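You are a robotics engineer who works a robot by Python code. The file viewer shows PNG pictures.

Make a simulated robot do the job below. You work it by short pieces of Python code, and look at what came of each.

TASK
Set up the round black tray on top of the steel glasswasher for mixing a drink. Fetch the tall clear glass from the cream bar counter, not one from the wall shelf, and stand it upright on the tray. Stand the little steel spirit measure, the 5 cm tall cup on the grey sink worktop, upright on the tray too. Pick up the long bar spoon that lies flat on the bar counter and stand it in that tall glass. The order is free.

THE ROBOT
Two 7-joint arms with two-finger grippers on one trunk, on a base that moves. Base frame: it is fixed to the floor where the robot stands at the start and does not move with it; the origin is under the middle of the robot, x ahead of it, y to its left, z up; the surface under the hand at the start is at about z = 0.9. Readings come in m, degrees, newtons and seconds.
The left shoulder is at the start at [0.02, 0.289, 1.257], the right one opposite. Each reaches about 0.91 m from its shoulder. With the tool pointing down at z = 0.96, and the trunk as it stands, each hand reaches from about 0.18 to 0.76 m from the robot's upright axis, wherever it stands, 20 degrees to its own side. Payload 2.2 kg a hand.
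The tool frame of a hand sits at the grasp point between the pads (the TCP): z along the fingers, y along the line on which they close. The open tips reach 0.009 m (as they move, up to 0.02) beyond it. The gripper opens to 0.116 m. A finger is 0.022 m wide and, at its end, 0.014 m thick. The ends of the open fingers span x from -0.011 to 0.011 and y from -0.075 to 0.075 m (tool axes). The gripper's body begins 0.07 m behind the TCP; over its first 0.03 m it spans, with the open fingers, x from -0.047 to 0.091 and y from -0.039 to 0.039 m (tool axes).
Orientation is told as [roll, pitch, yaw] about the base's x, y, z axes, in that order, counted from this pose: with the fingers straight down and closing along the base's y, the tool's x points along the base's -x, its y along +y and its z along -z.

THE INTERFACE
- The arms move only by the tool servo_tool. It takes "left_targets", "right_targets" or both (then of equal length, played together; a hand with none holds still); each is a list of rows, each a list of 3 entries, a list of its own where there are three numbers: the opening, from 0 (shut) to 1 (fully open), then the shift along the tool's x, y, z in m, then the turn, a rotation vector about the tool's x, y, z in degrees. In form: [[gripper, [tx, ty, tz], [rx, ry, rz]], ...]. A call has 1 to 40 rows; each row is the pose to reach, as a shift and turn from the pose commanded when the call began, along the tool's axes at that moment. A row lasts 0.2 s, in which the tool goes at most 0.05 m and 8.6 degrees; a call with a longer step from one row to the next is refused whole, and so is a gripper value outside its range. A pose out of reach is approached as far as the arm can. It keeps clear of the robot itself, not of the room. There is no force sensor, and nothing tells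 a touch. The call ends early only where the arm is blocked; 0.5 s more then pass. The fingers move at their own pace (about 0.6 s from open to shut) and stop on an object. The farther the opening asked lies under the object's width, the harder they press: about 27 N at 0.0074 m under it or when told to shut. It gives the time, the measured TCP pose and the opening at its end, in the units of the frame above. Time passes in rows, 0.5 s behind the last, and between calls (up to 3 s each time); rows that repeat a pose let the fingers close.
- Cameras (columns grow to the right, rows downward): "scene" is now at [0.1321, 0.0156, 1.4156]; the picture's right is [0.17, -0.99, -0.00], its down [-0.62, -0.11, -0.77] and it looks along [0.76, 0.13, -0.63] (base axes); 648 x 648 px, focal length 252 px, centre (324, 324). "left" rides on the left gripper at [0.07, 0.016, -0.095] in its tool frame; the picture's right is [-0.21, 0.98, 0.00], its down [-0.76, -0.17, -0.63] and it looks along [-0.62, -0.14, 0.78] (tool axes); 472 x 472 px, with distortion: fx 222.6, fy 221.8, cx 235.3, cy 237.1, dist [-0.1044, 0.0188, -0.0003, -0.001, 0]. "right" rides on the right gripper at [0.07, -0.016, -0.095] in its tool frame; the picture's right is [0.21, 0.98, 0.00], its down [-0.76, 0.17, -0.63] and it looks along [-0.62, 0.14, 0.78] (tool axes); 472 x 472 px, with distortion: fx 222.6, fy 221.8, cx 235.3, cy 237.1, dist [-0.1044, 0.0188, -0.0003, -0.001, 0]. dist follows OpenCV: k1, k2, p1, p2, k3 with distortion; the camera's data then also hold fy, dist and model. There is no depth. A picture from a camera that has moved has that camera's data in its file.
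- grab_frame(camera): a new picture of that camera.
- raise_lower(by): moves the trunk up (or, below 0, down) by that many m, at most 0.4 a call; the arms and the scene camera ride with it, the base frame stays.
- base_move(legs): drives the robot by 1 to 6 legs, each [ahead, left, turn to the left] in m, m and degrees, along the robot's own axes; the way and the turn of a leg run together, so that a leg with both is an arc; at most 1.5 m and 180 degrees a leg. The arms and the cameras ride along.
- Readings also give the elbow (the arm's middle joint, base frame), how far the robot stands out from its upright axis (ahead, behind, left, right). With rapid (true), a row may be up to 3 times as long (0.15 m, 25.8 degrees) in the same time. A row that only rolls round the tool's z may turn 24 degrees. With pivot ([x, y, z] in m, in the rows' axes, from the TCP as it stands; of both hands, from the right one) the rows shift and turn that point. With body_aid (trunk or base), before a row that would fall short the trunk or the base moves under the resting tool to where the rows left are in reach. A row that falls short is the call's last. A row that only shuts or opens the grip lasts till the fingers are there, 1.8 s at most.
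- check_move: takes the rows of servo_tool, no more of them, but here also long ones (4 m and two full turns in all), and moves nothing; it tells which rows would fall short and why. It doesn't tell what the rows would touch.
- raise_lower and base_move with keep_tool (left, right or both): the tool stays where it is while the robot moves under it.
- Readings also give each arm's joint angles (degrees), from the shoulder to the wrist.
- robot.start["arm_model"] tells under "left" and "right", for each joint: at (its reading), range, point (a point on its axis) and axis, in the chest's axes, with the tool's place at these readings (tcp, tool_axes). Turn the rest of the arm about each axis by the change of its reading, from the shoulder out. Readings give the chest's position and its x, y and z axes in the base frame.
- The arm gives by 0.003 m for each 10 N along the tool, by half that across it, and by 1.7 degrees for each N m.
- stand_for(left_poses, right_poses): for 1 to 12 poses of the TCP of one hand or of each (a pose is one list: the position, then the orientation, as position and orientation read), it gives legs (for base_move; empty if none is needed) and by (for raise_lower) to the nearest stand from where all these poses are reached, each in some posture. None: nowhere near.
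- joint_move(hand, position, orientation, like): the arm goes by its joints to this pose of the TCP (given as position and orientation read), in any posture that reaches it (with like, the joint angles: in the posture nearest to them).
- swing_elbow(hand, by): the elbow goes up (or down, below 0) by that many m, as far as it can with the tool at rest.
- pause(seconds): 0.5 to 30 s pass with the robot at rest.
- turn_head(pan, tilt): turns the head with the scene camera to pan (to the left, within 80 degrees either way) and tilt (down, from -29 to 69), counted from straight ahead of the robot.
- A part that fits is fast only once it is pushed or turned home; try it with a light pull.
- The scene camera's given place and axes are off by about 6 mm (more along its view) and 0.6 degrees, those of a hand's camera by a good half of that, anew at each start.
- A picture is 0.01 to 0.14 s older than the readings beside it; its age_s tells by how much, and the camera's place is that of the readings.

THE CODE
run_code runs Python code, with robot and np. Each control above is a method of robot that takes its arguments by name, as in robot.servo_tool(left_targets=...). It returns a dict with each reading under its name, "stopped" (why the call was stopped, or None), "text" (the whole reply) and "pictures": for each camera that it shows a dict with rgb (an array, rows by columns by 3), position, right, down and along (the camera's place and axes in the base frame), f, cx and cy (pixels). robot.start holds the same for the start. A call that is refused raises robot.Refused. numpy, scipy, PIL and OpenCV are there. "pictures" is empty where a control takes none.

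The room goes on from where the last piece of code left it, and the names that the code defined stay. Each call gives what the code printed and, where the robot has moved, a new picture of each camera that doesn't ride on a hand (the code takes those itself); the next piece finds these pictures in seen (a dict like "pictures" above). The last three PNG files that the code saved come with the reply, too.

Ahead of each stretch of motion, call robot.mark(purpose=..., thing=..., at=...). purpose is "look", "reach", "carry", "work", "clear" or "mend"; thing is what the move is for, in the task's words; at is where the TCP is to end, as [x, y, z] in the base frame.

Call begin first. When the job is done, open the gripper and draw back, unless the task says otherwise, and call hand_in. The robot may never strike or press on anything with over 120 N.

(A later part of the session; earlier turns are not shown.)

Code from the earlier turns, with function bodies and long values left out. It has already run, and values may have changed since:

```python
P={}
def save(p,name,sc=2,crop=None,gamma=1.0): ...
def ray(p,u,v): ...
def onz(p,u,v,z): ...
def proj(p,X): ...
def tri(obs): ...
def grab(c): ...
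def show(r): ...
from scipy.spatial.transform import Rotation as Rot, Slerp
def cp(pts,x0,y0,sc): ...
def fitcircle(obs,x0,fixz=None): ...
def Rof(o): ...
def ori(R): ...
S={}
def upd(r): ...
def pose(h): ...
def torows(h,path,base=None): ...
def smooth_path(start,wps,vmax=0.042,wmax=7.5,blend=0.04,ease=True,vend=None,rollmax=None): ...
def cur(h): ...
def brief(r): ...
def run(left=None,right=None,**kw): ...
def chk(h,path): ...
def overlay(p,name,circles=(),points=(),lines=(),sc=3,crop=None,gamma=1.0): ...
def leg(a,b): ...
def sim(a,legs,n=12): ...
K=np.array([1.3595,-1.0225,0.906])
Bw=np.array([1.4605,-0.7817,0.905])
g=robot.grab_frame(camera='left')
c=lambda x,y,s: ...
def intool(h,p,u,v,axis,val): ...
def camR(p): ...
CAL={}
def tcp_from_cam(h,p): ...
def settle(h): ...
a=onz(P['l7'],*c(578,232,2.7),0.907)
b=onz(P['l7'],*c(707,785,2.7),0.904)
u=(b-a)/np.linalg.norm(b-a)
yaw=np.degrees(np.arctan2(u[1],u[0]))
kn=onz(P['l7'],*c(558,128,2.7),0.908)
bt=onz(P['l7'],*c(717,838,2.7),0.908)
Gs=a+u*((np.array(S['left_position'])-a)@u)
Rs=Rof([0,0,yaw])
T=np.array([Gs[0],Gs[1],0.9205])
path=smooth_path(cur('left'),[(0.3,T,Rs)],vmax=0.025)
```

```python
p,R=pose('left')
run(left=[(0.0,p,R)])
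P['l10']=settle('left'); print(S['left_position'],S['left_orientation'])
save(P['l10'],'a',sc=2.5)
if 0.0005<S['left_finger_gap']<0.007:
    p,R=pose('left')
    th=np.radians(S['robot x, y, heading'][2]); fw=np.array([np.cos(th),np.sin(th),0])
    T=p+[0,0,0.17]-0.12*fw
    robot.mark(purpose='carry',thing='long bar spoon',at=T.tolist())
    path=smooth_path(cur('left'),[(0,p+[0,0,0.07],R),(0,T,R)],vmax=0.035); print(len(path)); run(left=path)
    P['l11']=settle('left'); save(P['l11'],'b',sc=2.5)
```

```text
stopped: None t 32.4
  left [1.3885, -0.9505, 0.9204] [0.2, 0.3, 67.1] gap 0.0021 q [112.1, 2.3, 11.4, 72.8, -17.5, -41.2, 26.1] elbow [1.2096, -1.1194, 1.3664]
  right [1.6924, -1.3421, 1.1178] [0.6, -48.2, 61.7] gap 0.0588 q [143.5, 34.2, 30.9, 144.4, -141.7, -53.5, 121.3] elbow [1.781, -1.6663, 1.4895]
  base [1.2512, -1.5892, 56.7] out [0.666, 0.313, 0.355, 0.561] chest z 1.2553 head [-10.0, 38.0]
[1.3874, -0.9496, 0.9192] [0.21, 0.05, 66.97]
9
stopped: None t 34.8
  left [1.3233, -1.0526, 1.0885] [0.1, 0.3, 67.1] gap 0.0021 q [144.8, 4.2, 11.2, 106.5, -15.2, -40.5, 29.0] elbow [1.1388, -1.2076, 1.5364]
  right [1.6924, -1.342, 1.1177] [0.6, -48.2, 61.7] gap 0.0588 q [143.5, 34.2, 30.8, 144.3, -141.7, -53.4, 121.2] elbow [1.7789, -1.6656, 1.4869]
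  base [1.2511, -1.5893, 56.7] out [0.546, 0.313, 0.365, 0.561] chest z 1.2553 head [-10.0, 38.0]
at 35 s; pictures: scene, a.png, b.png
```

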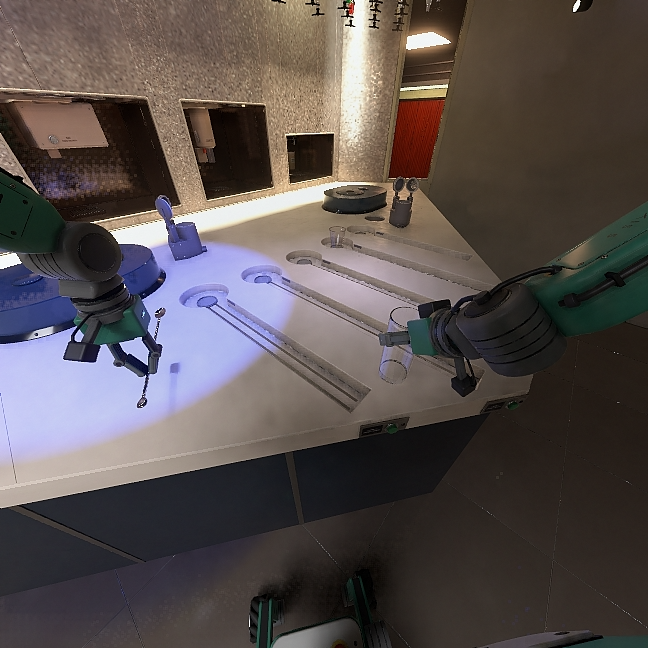

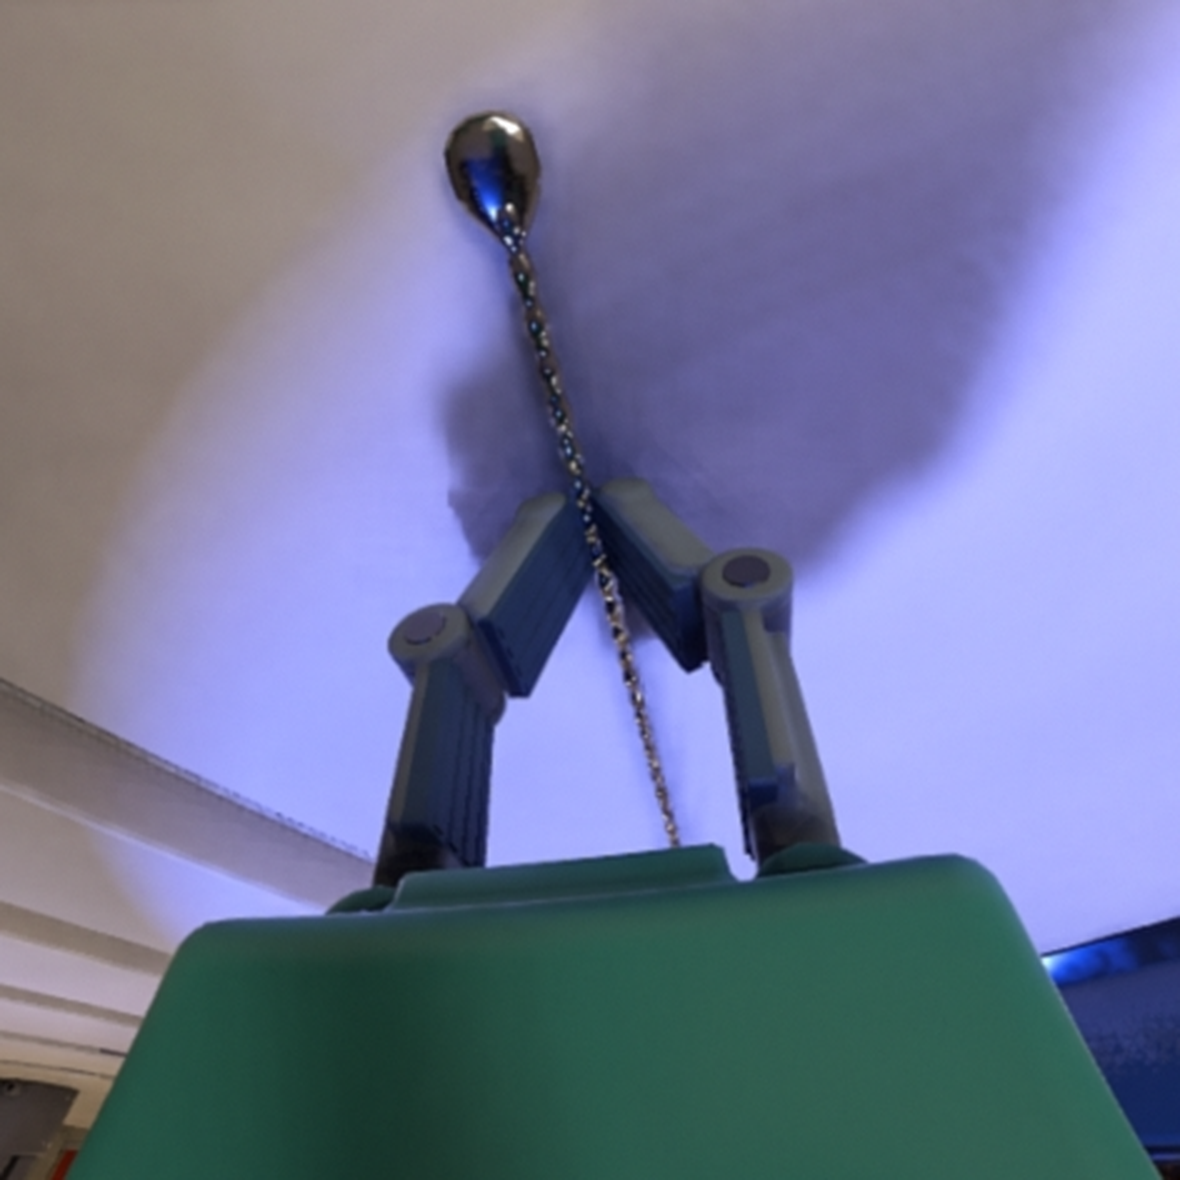

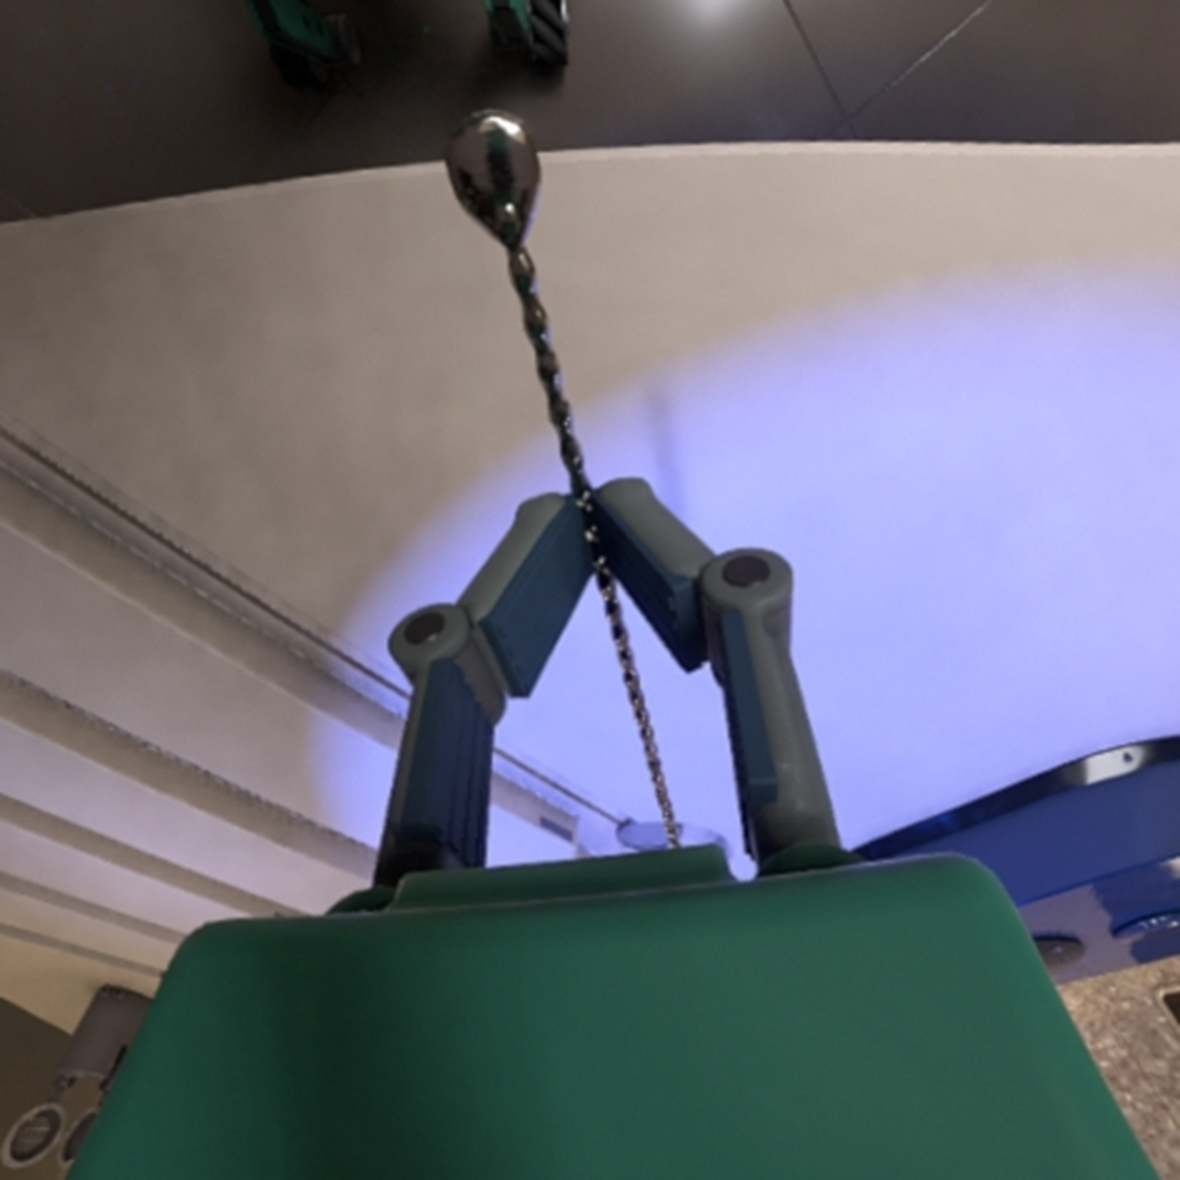

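```python
b0=S['robot x, y, heading']; A=[0.98,-1.90,90]; B=[0.20,-2.02,187]
legs=[leg(b0,A),leg(A,B)]; print(legs); print(sim(b0,legs,6))
robot.mark(purpose='carry',thing='tall clear glass',at=[-1.05,-2.2,0.85])
r=upd(robot.base_move(legs=legs)); brief(r)
P['s12']=grab('scene'); P['l12']=grab('left'); P['r12']=grab('right')
save(P['s12'],'a',sc=2,gamma=0.8); save(P['r12']['rgb'][::-1,::-1].copy(),'b',sc=2.5,gamma=0.8)
```

```text
[[-0.3807, 0.1731, 33.3], [0.5704, 0.6857, 97.0]]
[[  1.194   -1.6293  62.25  ]
 [  1.1411  -1.6746  67.8   ]
 [  1.0928  -1.7248  73.35  ]
 [  1.0496  -1.7795  78.9   ]
 [  1.0119  -1.8381  84.45  ]
 [  0.98    -1.9     90.    ]
 [  0.8539  -1.8222 106.1667]
 [  0.7112  -1.7826 122.3333]
 [  0.563   -1.7843 138.5   ]
 [  0.4212  -1.8272 154.6667]
 [  0.2969  -1.9079 170.8333]
 [  0.2     -2.02   187.    ]]
stopped: None t 42.1
  left [-0.274, -2.2605, 1.0895] [0.1, 0.4, -165.2] gap 0.0021 q [144.8, 4.2, 11.2, 106.4, -15.2, -40.5, 29.0] elbow [-0.034, -2.3124, 1.5353]
  right [-0.2699, -1.7913, 1.118] [0.7, -48.4, -170.5] gap 0.0588 q [143.5, 34.2, 30.9, 144.3, -141.7, -53.4, 121.2] elbow [-0.0669, -1.5238, 1.4901]
  base [0.1956, -1.987, -175.7] out [0.547, 0.305, 0.365, 0.561] chest z 1.2563 head [-10.0, 38.0]
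at 42 s; pictures: scene, a.png, b.png
```

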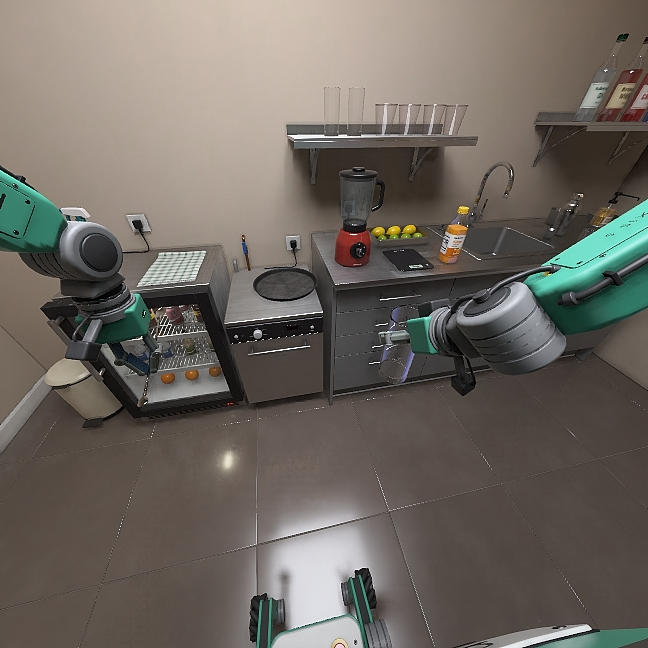

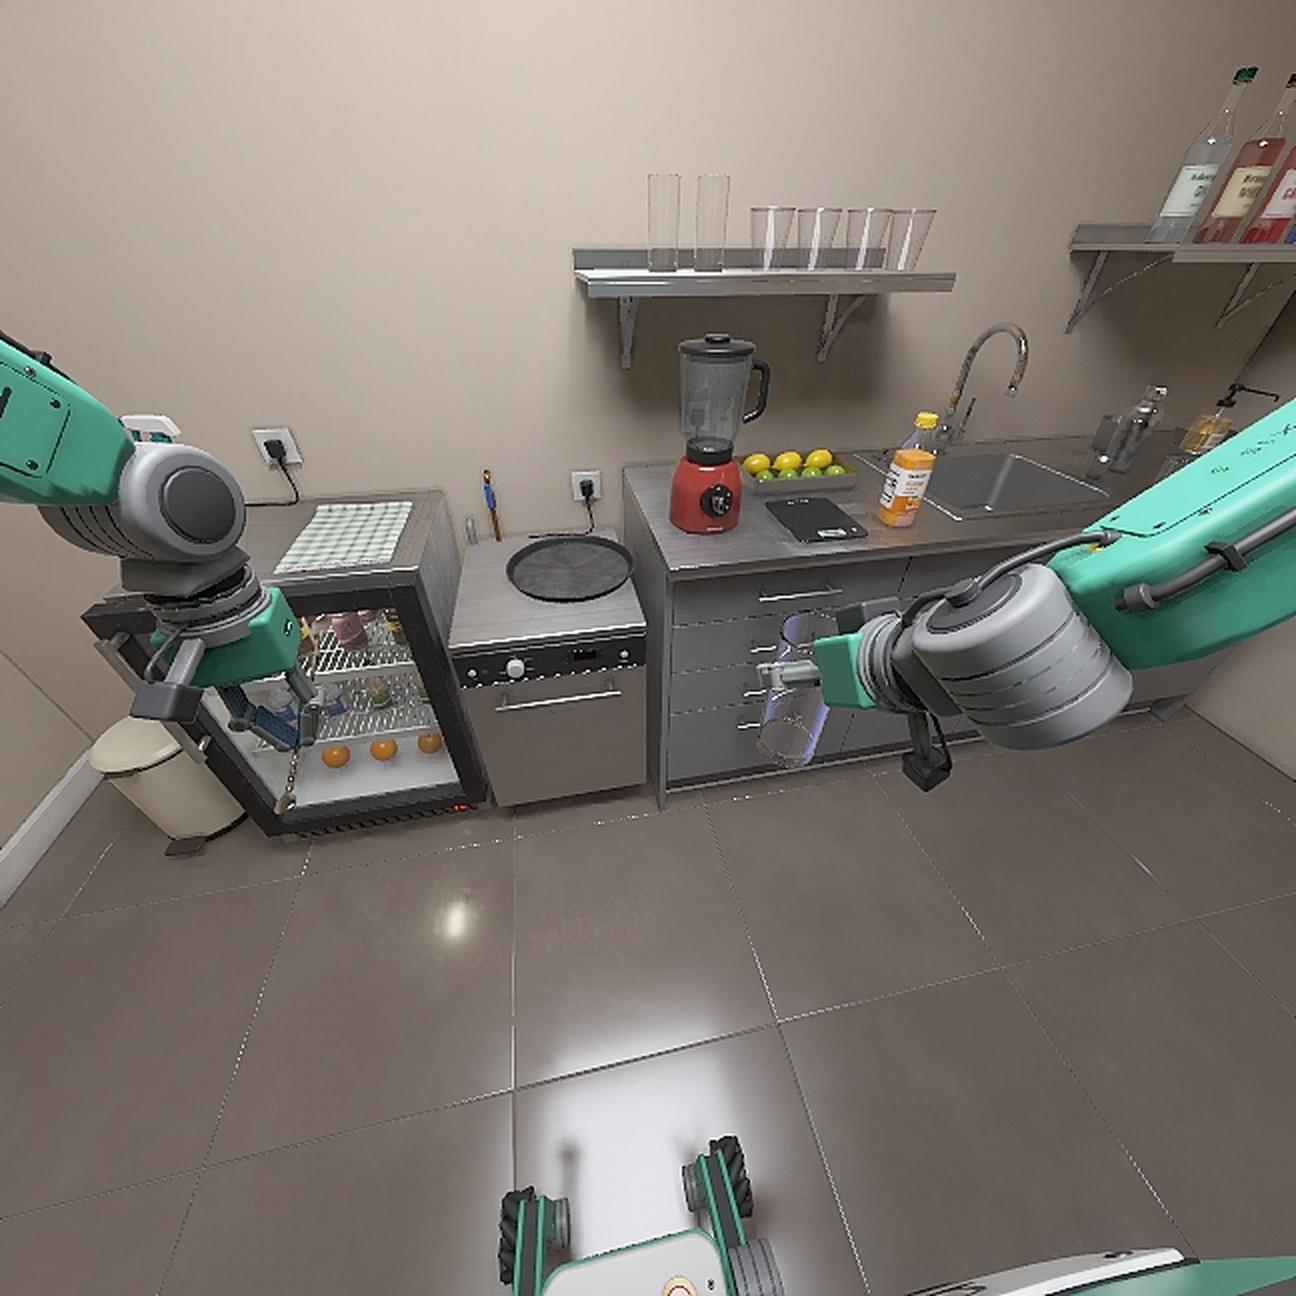

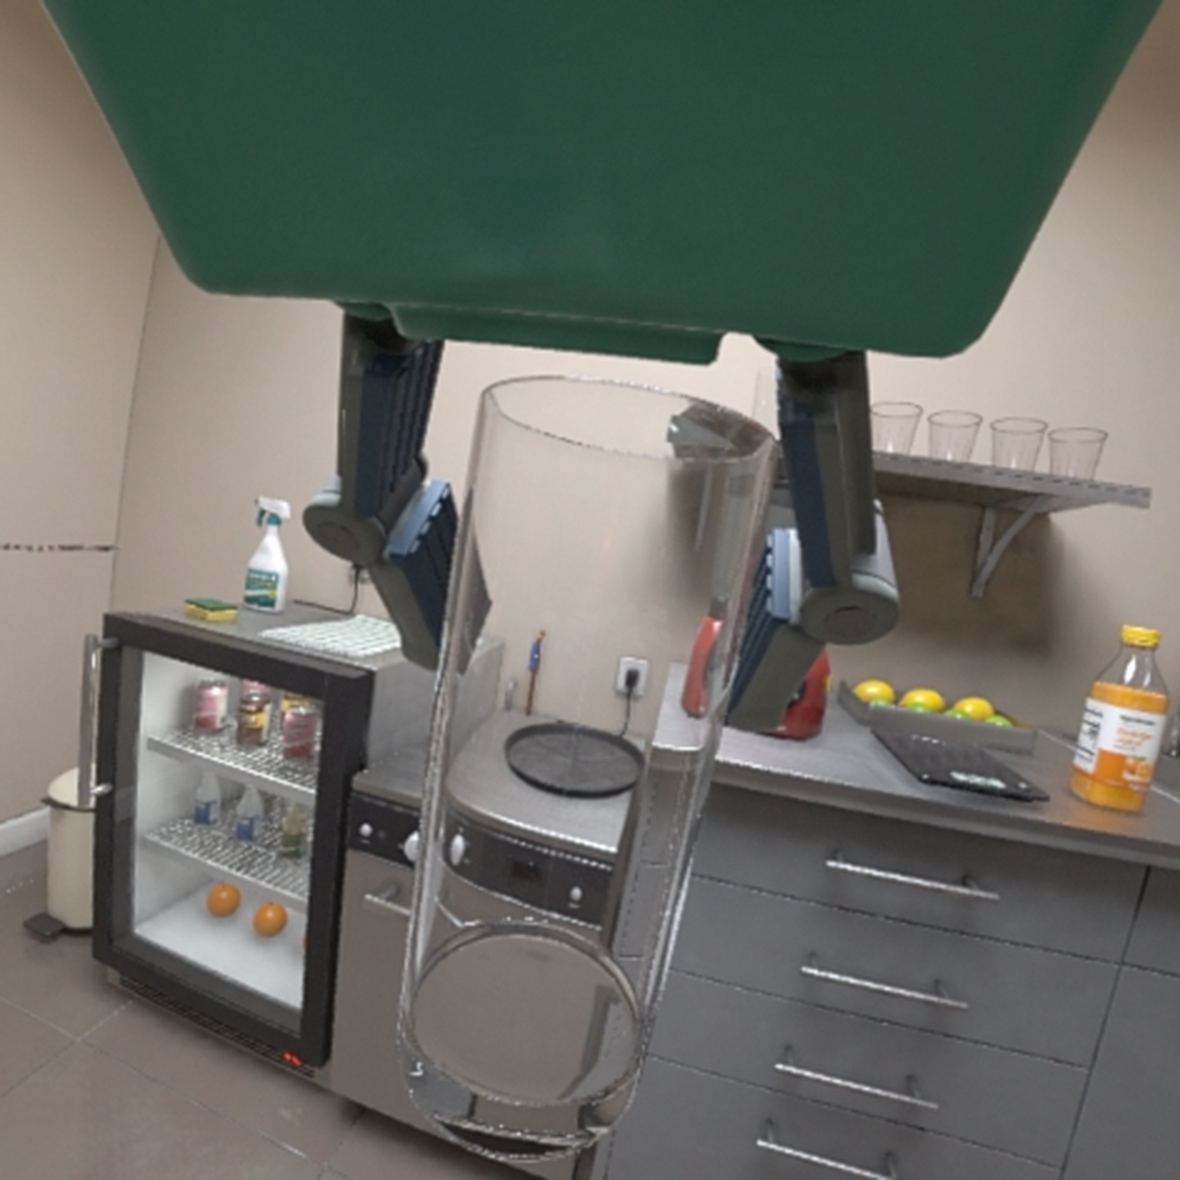

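```python
p=P['s12']
save(p,'a',sc=9,crop=(205,220,345,350),gamma=0.8)
save(p,'b',sc=8,crop=(500,170,648,280),gamma=0.7)
print('gw front-left top',tri([(p,*c(449,645,2)),(P['r12'],471-(352/2.5-.5),471-(778/2.5-.5))]))
print('fridge front-right top',tri([(p,*c(419,568,2)),(P['r12'],471-(375/2.5-.5),471-(672/2.5-.5))]))
print('gw front-left top (s2)',tri([(p,*c(449,645,2)),(P['s2'],420+263/5-.5,220+465/5-.5)]))
print('worktop corner (s2)',tri([(p,*c(668,571,2)),(P['s2'],420+408/5-.5,220+454/5-.5)]))
for n,q,z in [('cab foot',(660,810),0),('gw foot L',(500,812),0),('gw foot R',(646,793),0),('gw FL',(449,645),0.73),('gw FR',(645,622),0.73),('gw BL',(468,541),0.73),('gw BR',(613,531),0.73),('tray L',(506,572),0.75),('tray R',(635,562),0.75),('tray F',(572,598),0.75),('tray B',(570,535),0.75),('worktop FL',(668,571),0.9),('worktop BL',(622,467),0.9),('worktop F2',(1080,532),0.9),('blender',(706,522),0.9),('shaker',(1115,470),0.9),('room corner foot',(1185,705),0),('wall foot',(1295,778),0),('fridge FR',(419,568),0.9)]:
    print(n,onz(p,*c(*q,2),z))
```

```text
gw front-left top (array([-0.8806, -2.342 ,  0.7112]), [0.0057, 0.0057])
fridge front-right top (array([-0.9628, -2.3856,  0.8681]), [0.0036, 0.0036])
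gw front-left top (s2) (array([-0.8404, -2.3257,  0.735 ]), [0.0103, 0.0103])
worktop corner (s2) (array([-0.8184, -1.852 ,  0.9101]), [0.005, 0.005])
cab foot [-0.8886 -1.8481  0.    ]
gw foot L [-0.9321 -2.3615  0.    ]
gw foot R [-0.9579 -1.8869  0.    ]
gw FL [-0.8645 -2.3329  0.73  ]
gw FR [-0.9097 -1.891   0.73  ]
gw BL [-1.3854 -2.3843  0.73  ]
gw BR [-1.4116 -1.9451  0.73  ]
tray L [-1.1467 -2.239   0.75  ]
tray R [-1.1676 -1.8945  0.75  ]
tray F [-1.0007 -2.0622  0.75  ]
tray B [-1.3539 -2.0755  0.75  ]
worktop FL [-0.8461 -1.8485  0.9   ]
worktop BL [-1.4944 -1.9066  0.9   ]
worktop F2 [-0.9332 -0.8629  0.9   ]
blender [-1.075  -1.7257  0.9   ]
shaker [-1.3202 -0.43    0.9   ]
room corner foot [-1.1599  0.2855  0.    ]
wall foot [-0.7993  0.3313  0.    ]
fridge FR [-0.9098 -2.3624  0.9   ]
at 42 s; pictures: a.png, b.png
```

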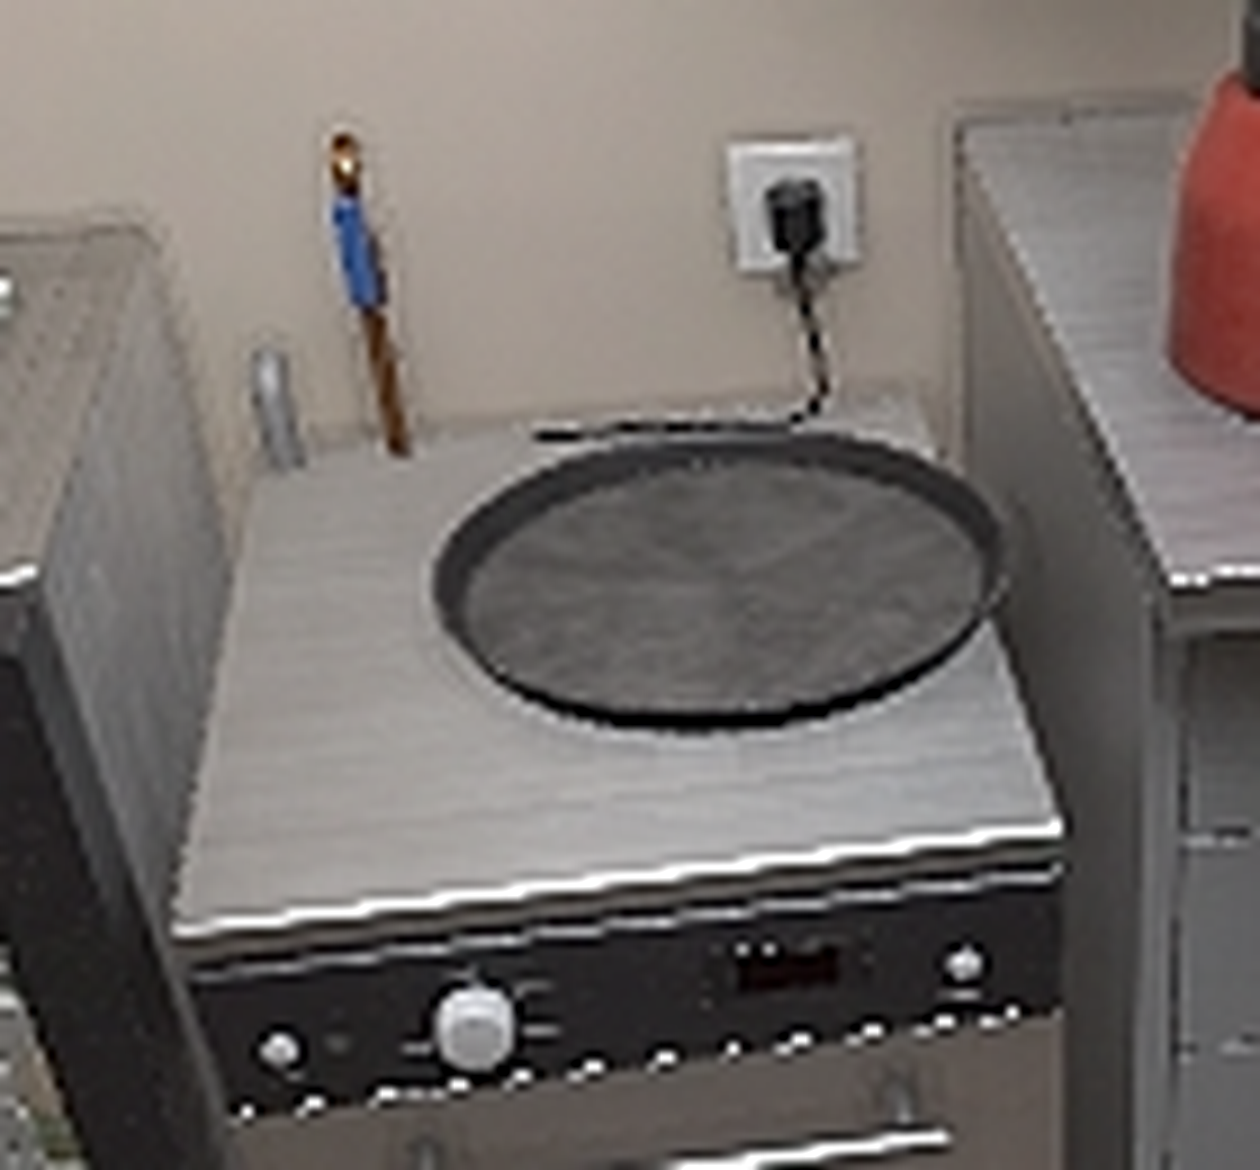

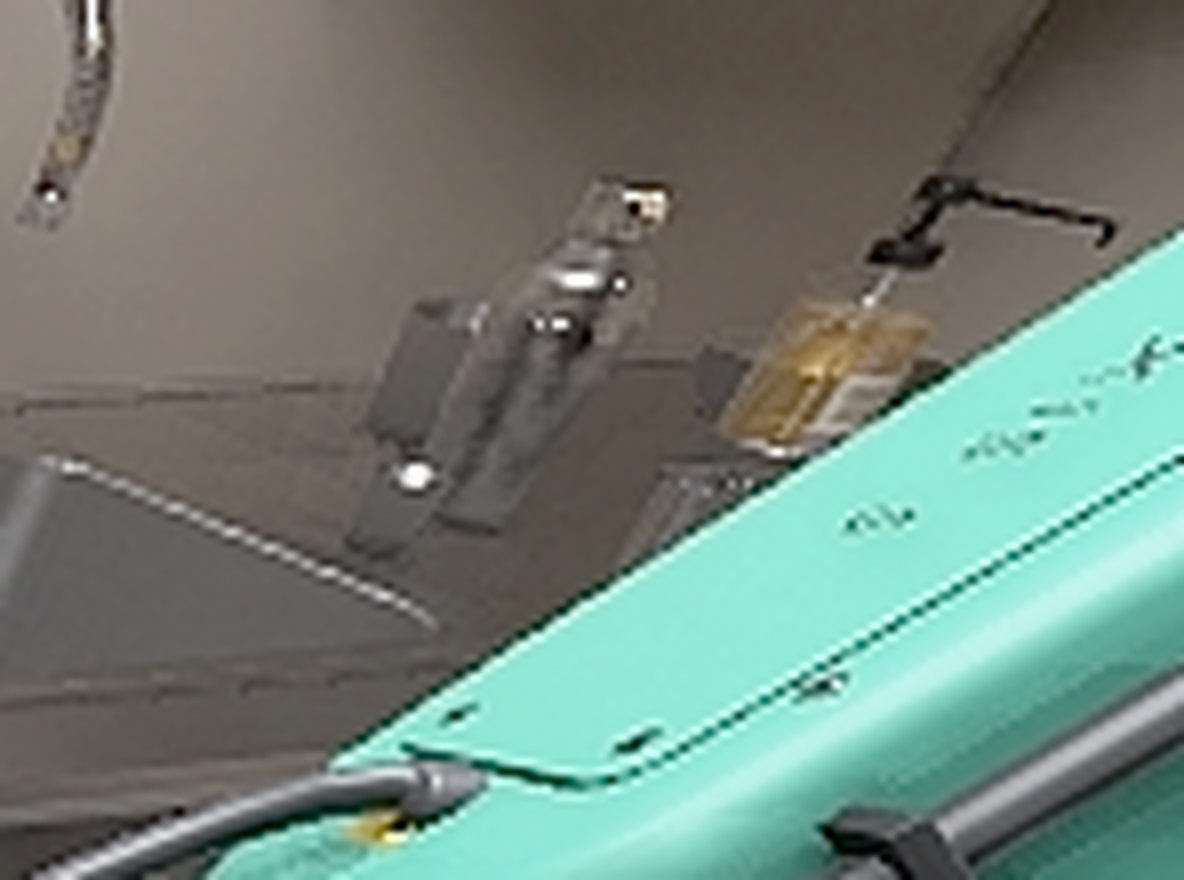

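```python
b0=S['robot x, y, heading']; B=[-0.505,-2.115,185.8]
legs=[leg(b0,B)]; print(legs)
robot.mark(purpose='carry',thing='tall clear glass',at=[-1.2,-2.13,0.82])
r=upd(robot.base_move(legs=legs)); brief(r)
P['s13']=grab('scene'); P['l13']=grab('left'); P['r13']=grab('right')
save(P['s13'],'a',sc=2,gamma=0.8); save(P['r13'],'b',sc=2.5,gamma=0.8); save(P['l13'],'c',sc=2.5,gamma=0.8)
```

```text
[[0.7092, 0.0658, 1.5]]
stopped: None t 46.4
  left [-0.9616, -2.4008, 1.0885] [0.2, 0.3, -163.6] gap 0.0021 q [144.8, 4.2, 11.2, 106.4, -15.2, -40.5, 29.0] elbow [-0.7207, -2.4456, 1.5348]
  right [-0.9718, -1.9326, 1.1183] [0.7, -48.4, -168.9] gap 0.0588 q [143.5, 34.2, 30.9, 144.3, -141.7, -53.4, 121.2] elbow [-0.7734, -1.6582, 1.4902]
  base [-0.5021, -2.1125, -173.9] out [0.547, 0.3, 0.365, 0.561] chest z 1.2554 head [-10.0, 38.0]
at 46 s; pictures: scene, a.png, b.png, c.png
```

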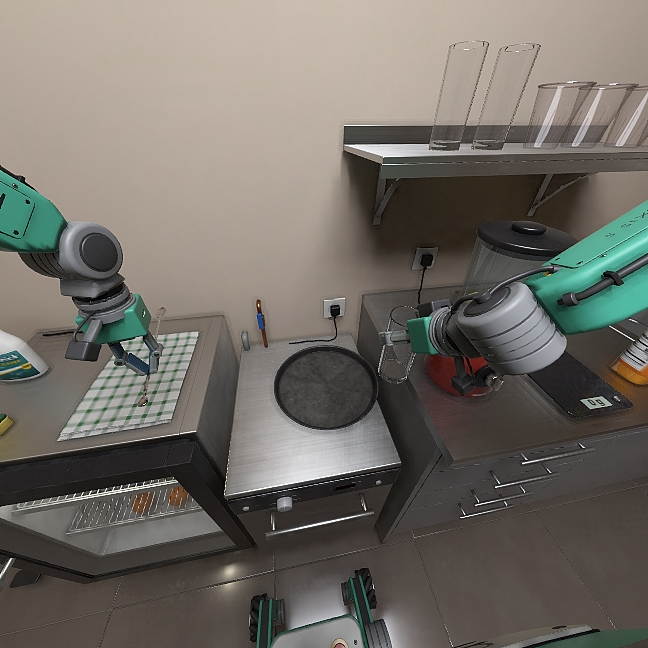

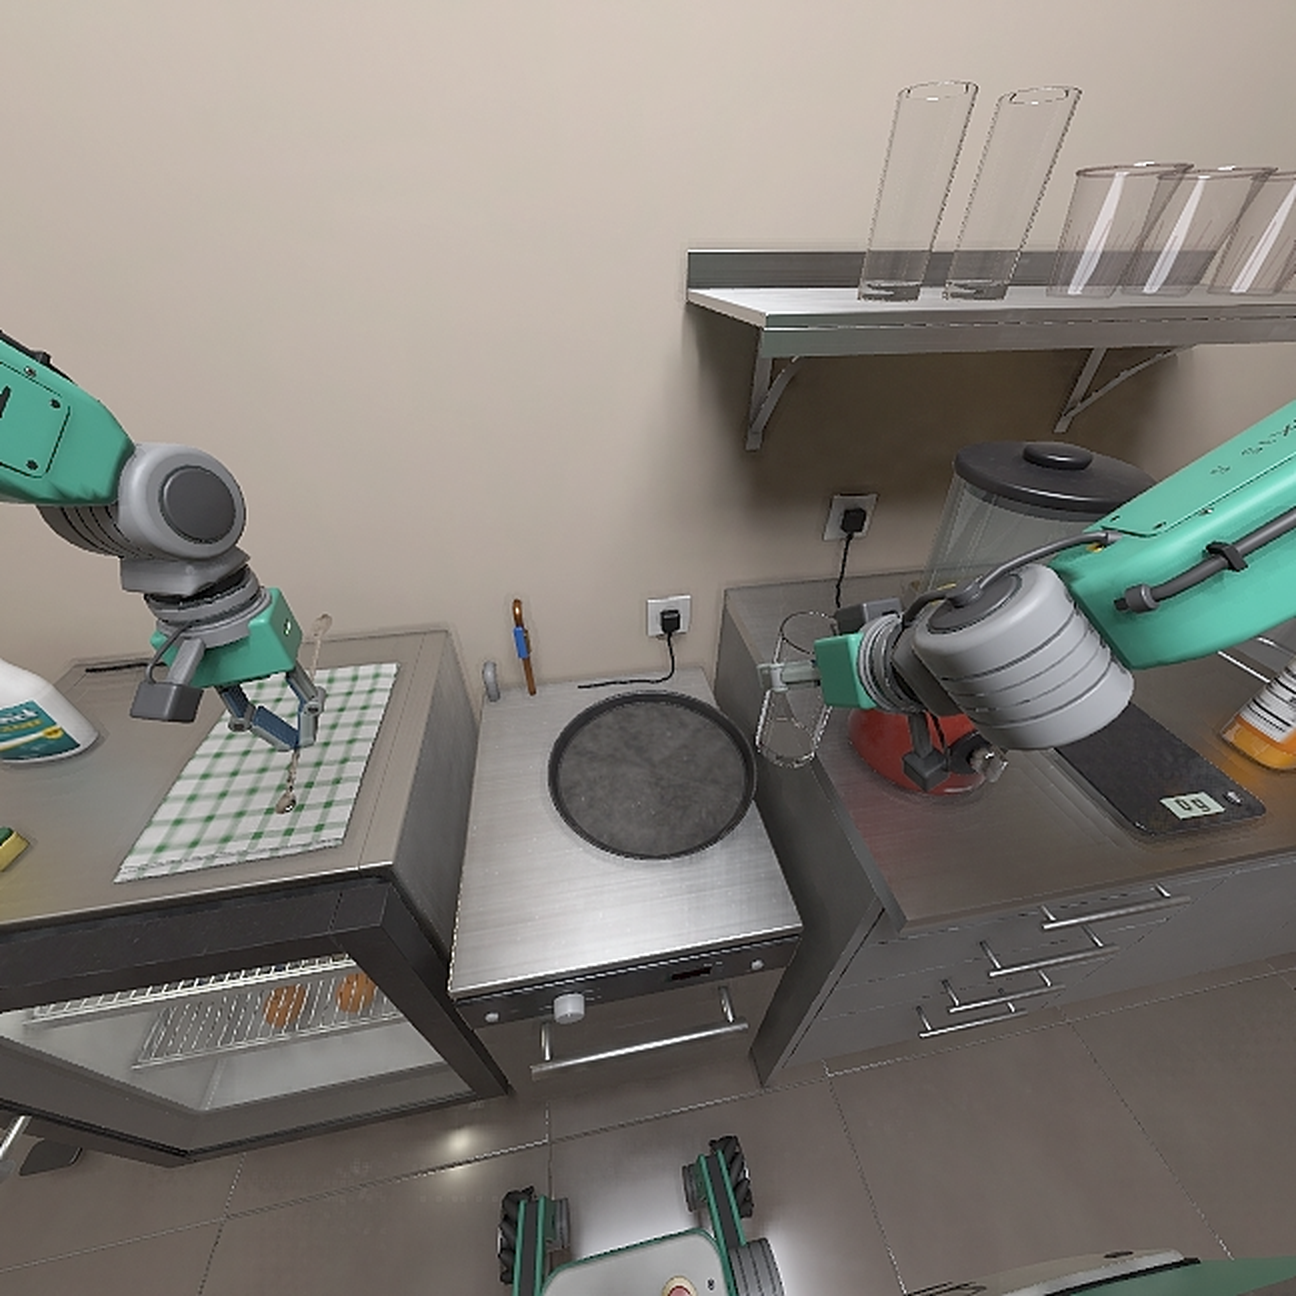

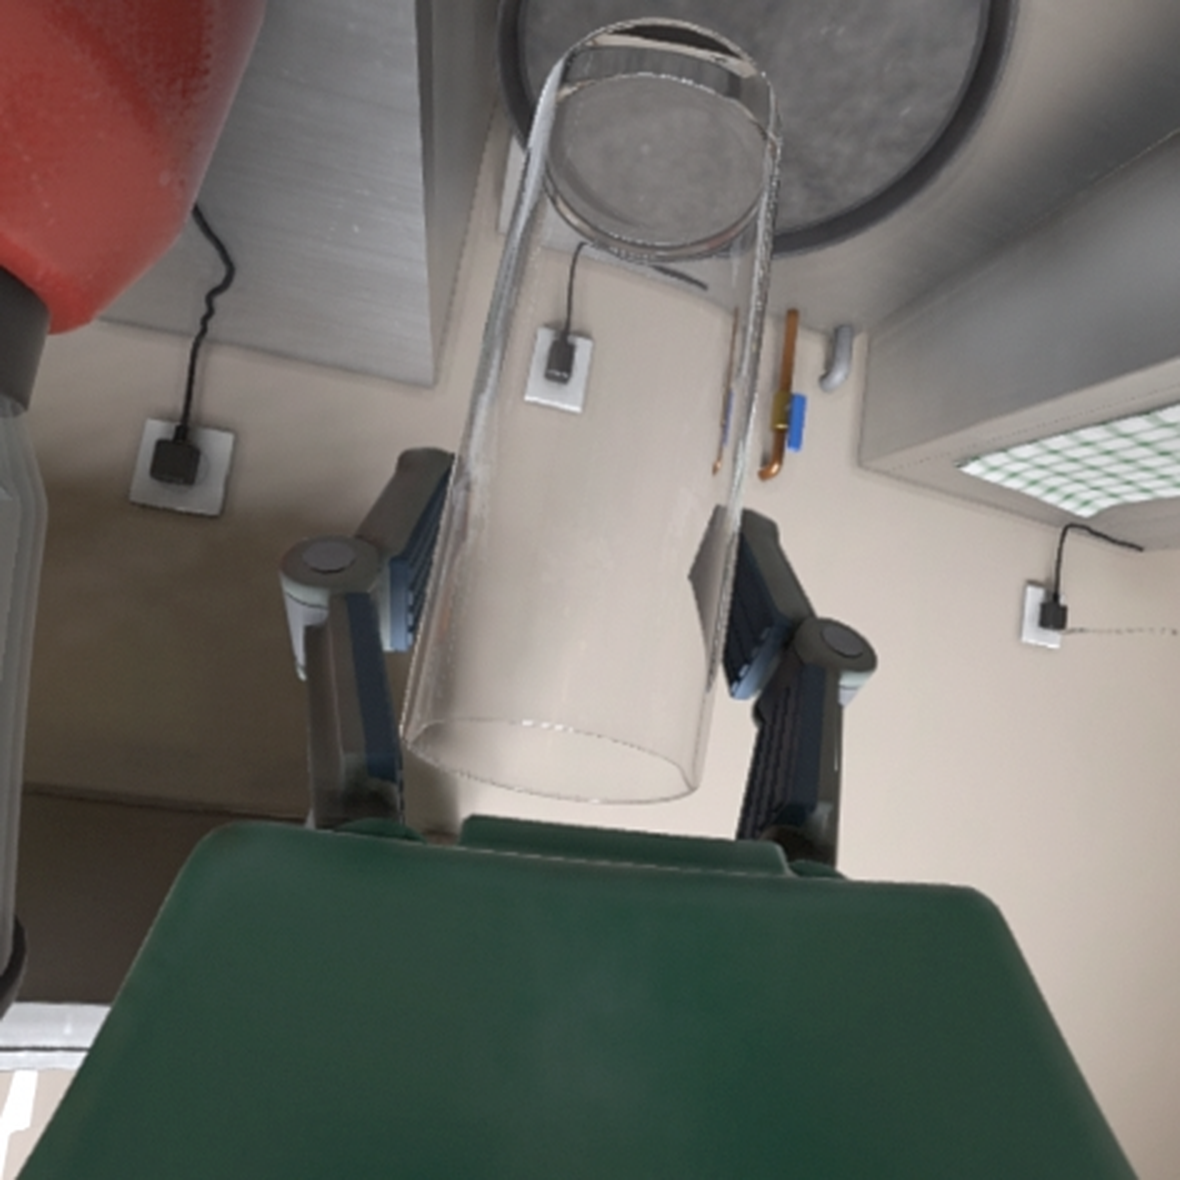

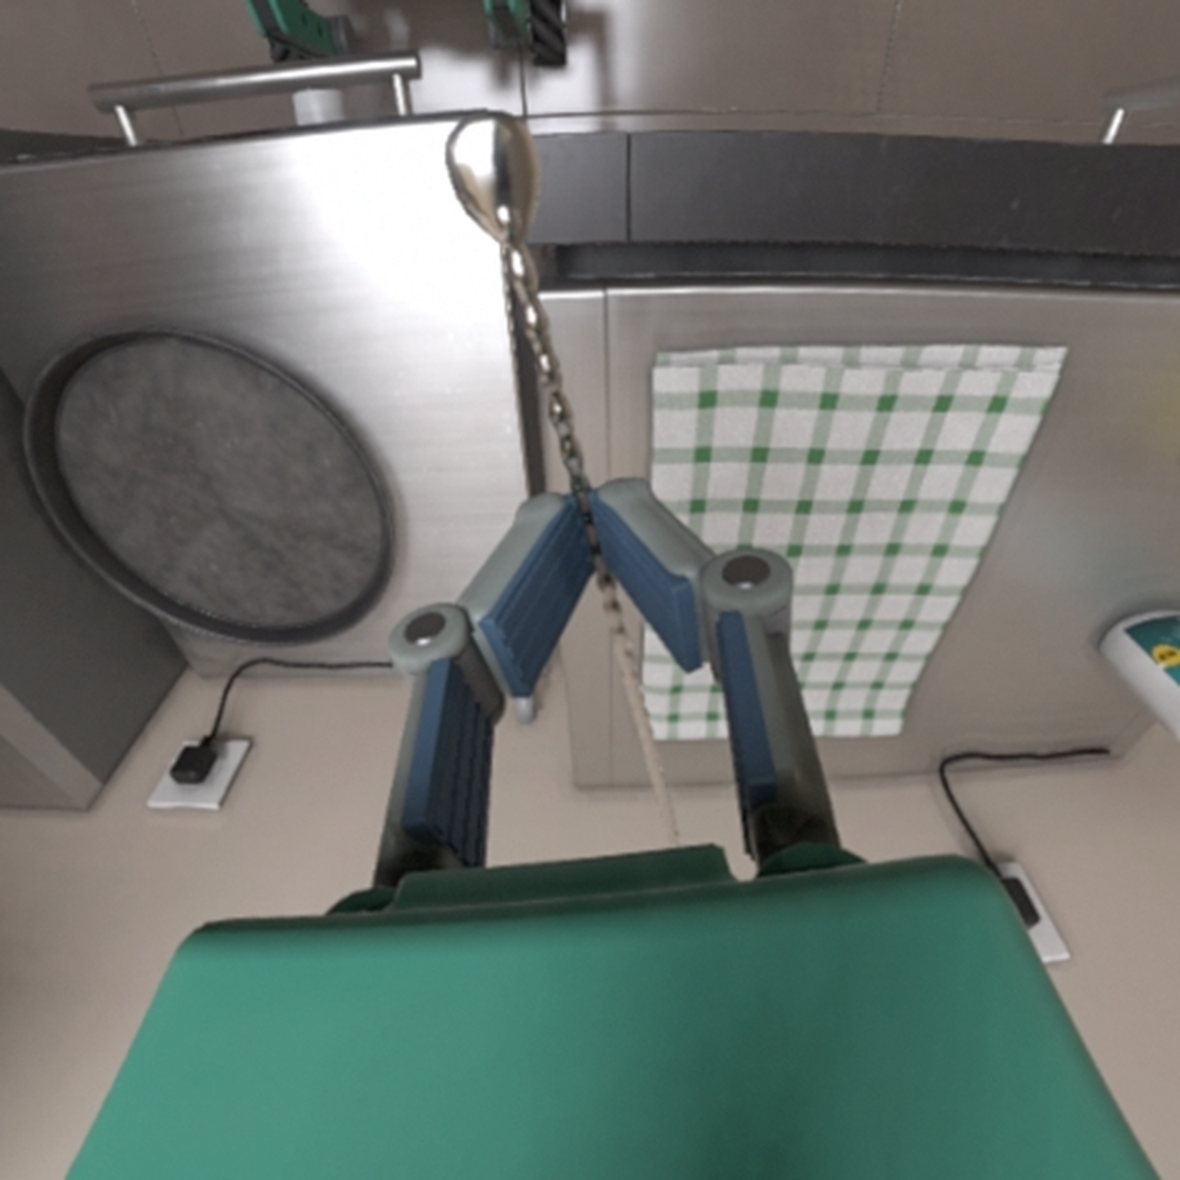

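```python
save(P['l13'],'a',sc=7,crop=(0,120,170,270),gamma=0.8)
save(P['s13'],'b',sc=10,crop=(268,338,388,438),gamma=0.7)
save(P['r13'],'c',sc=5.5,crop=(190,0,420,120),gamma=0.7)
```

```text
at 46 s; pictures: a.png, b.png, c.png
```

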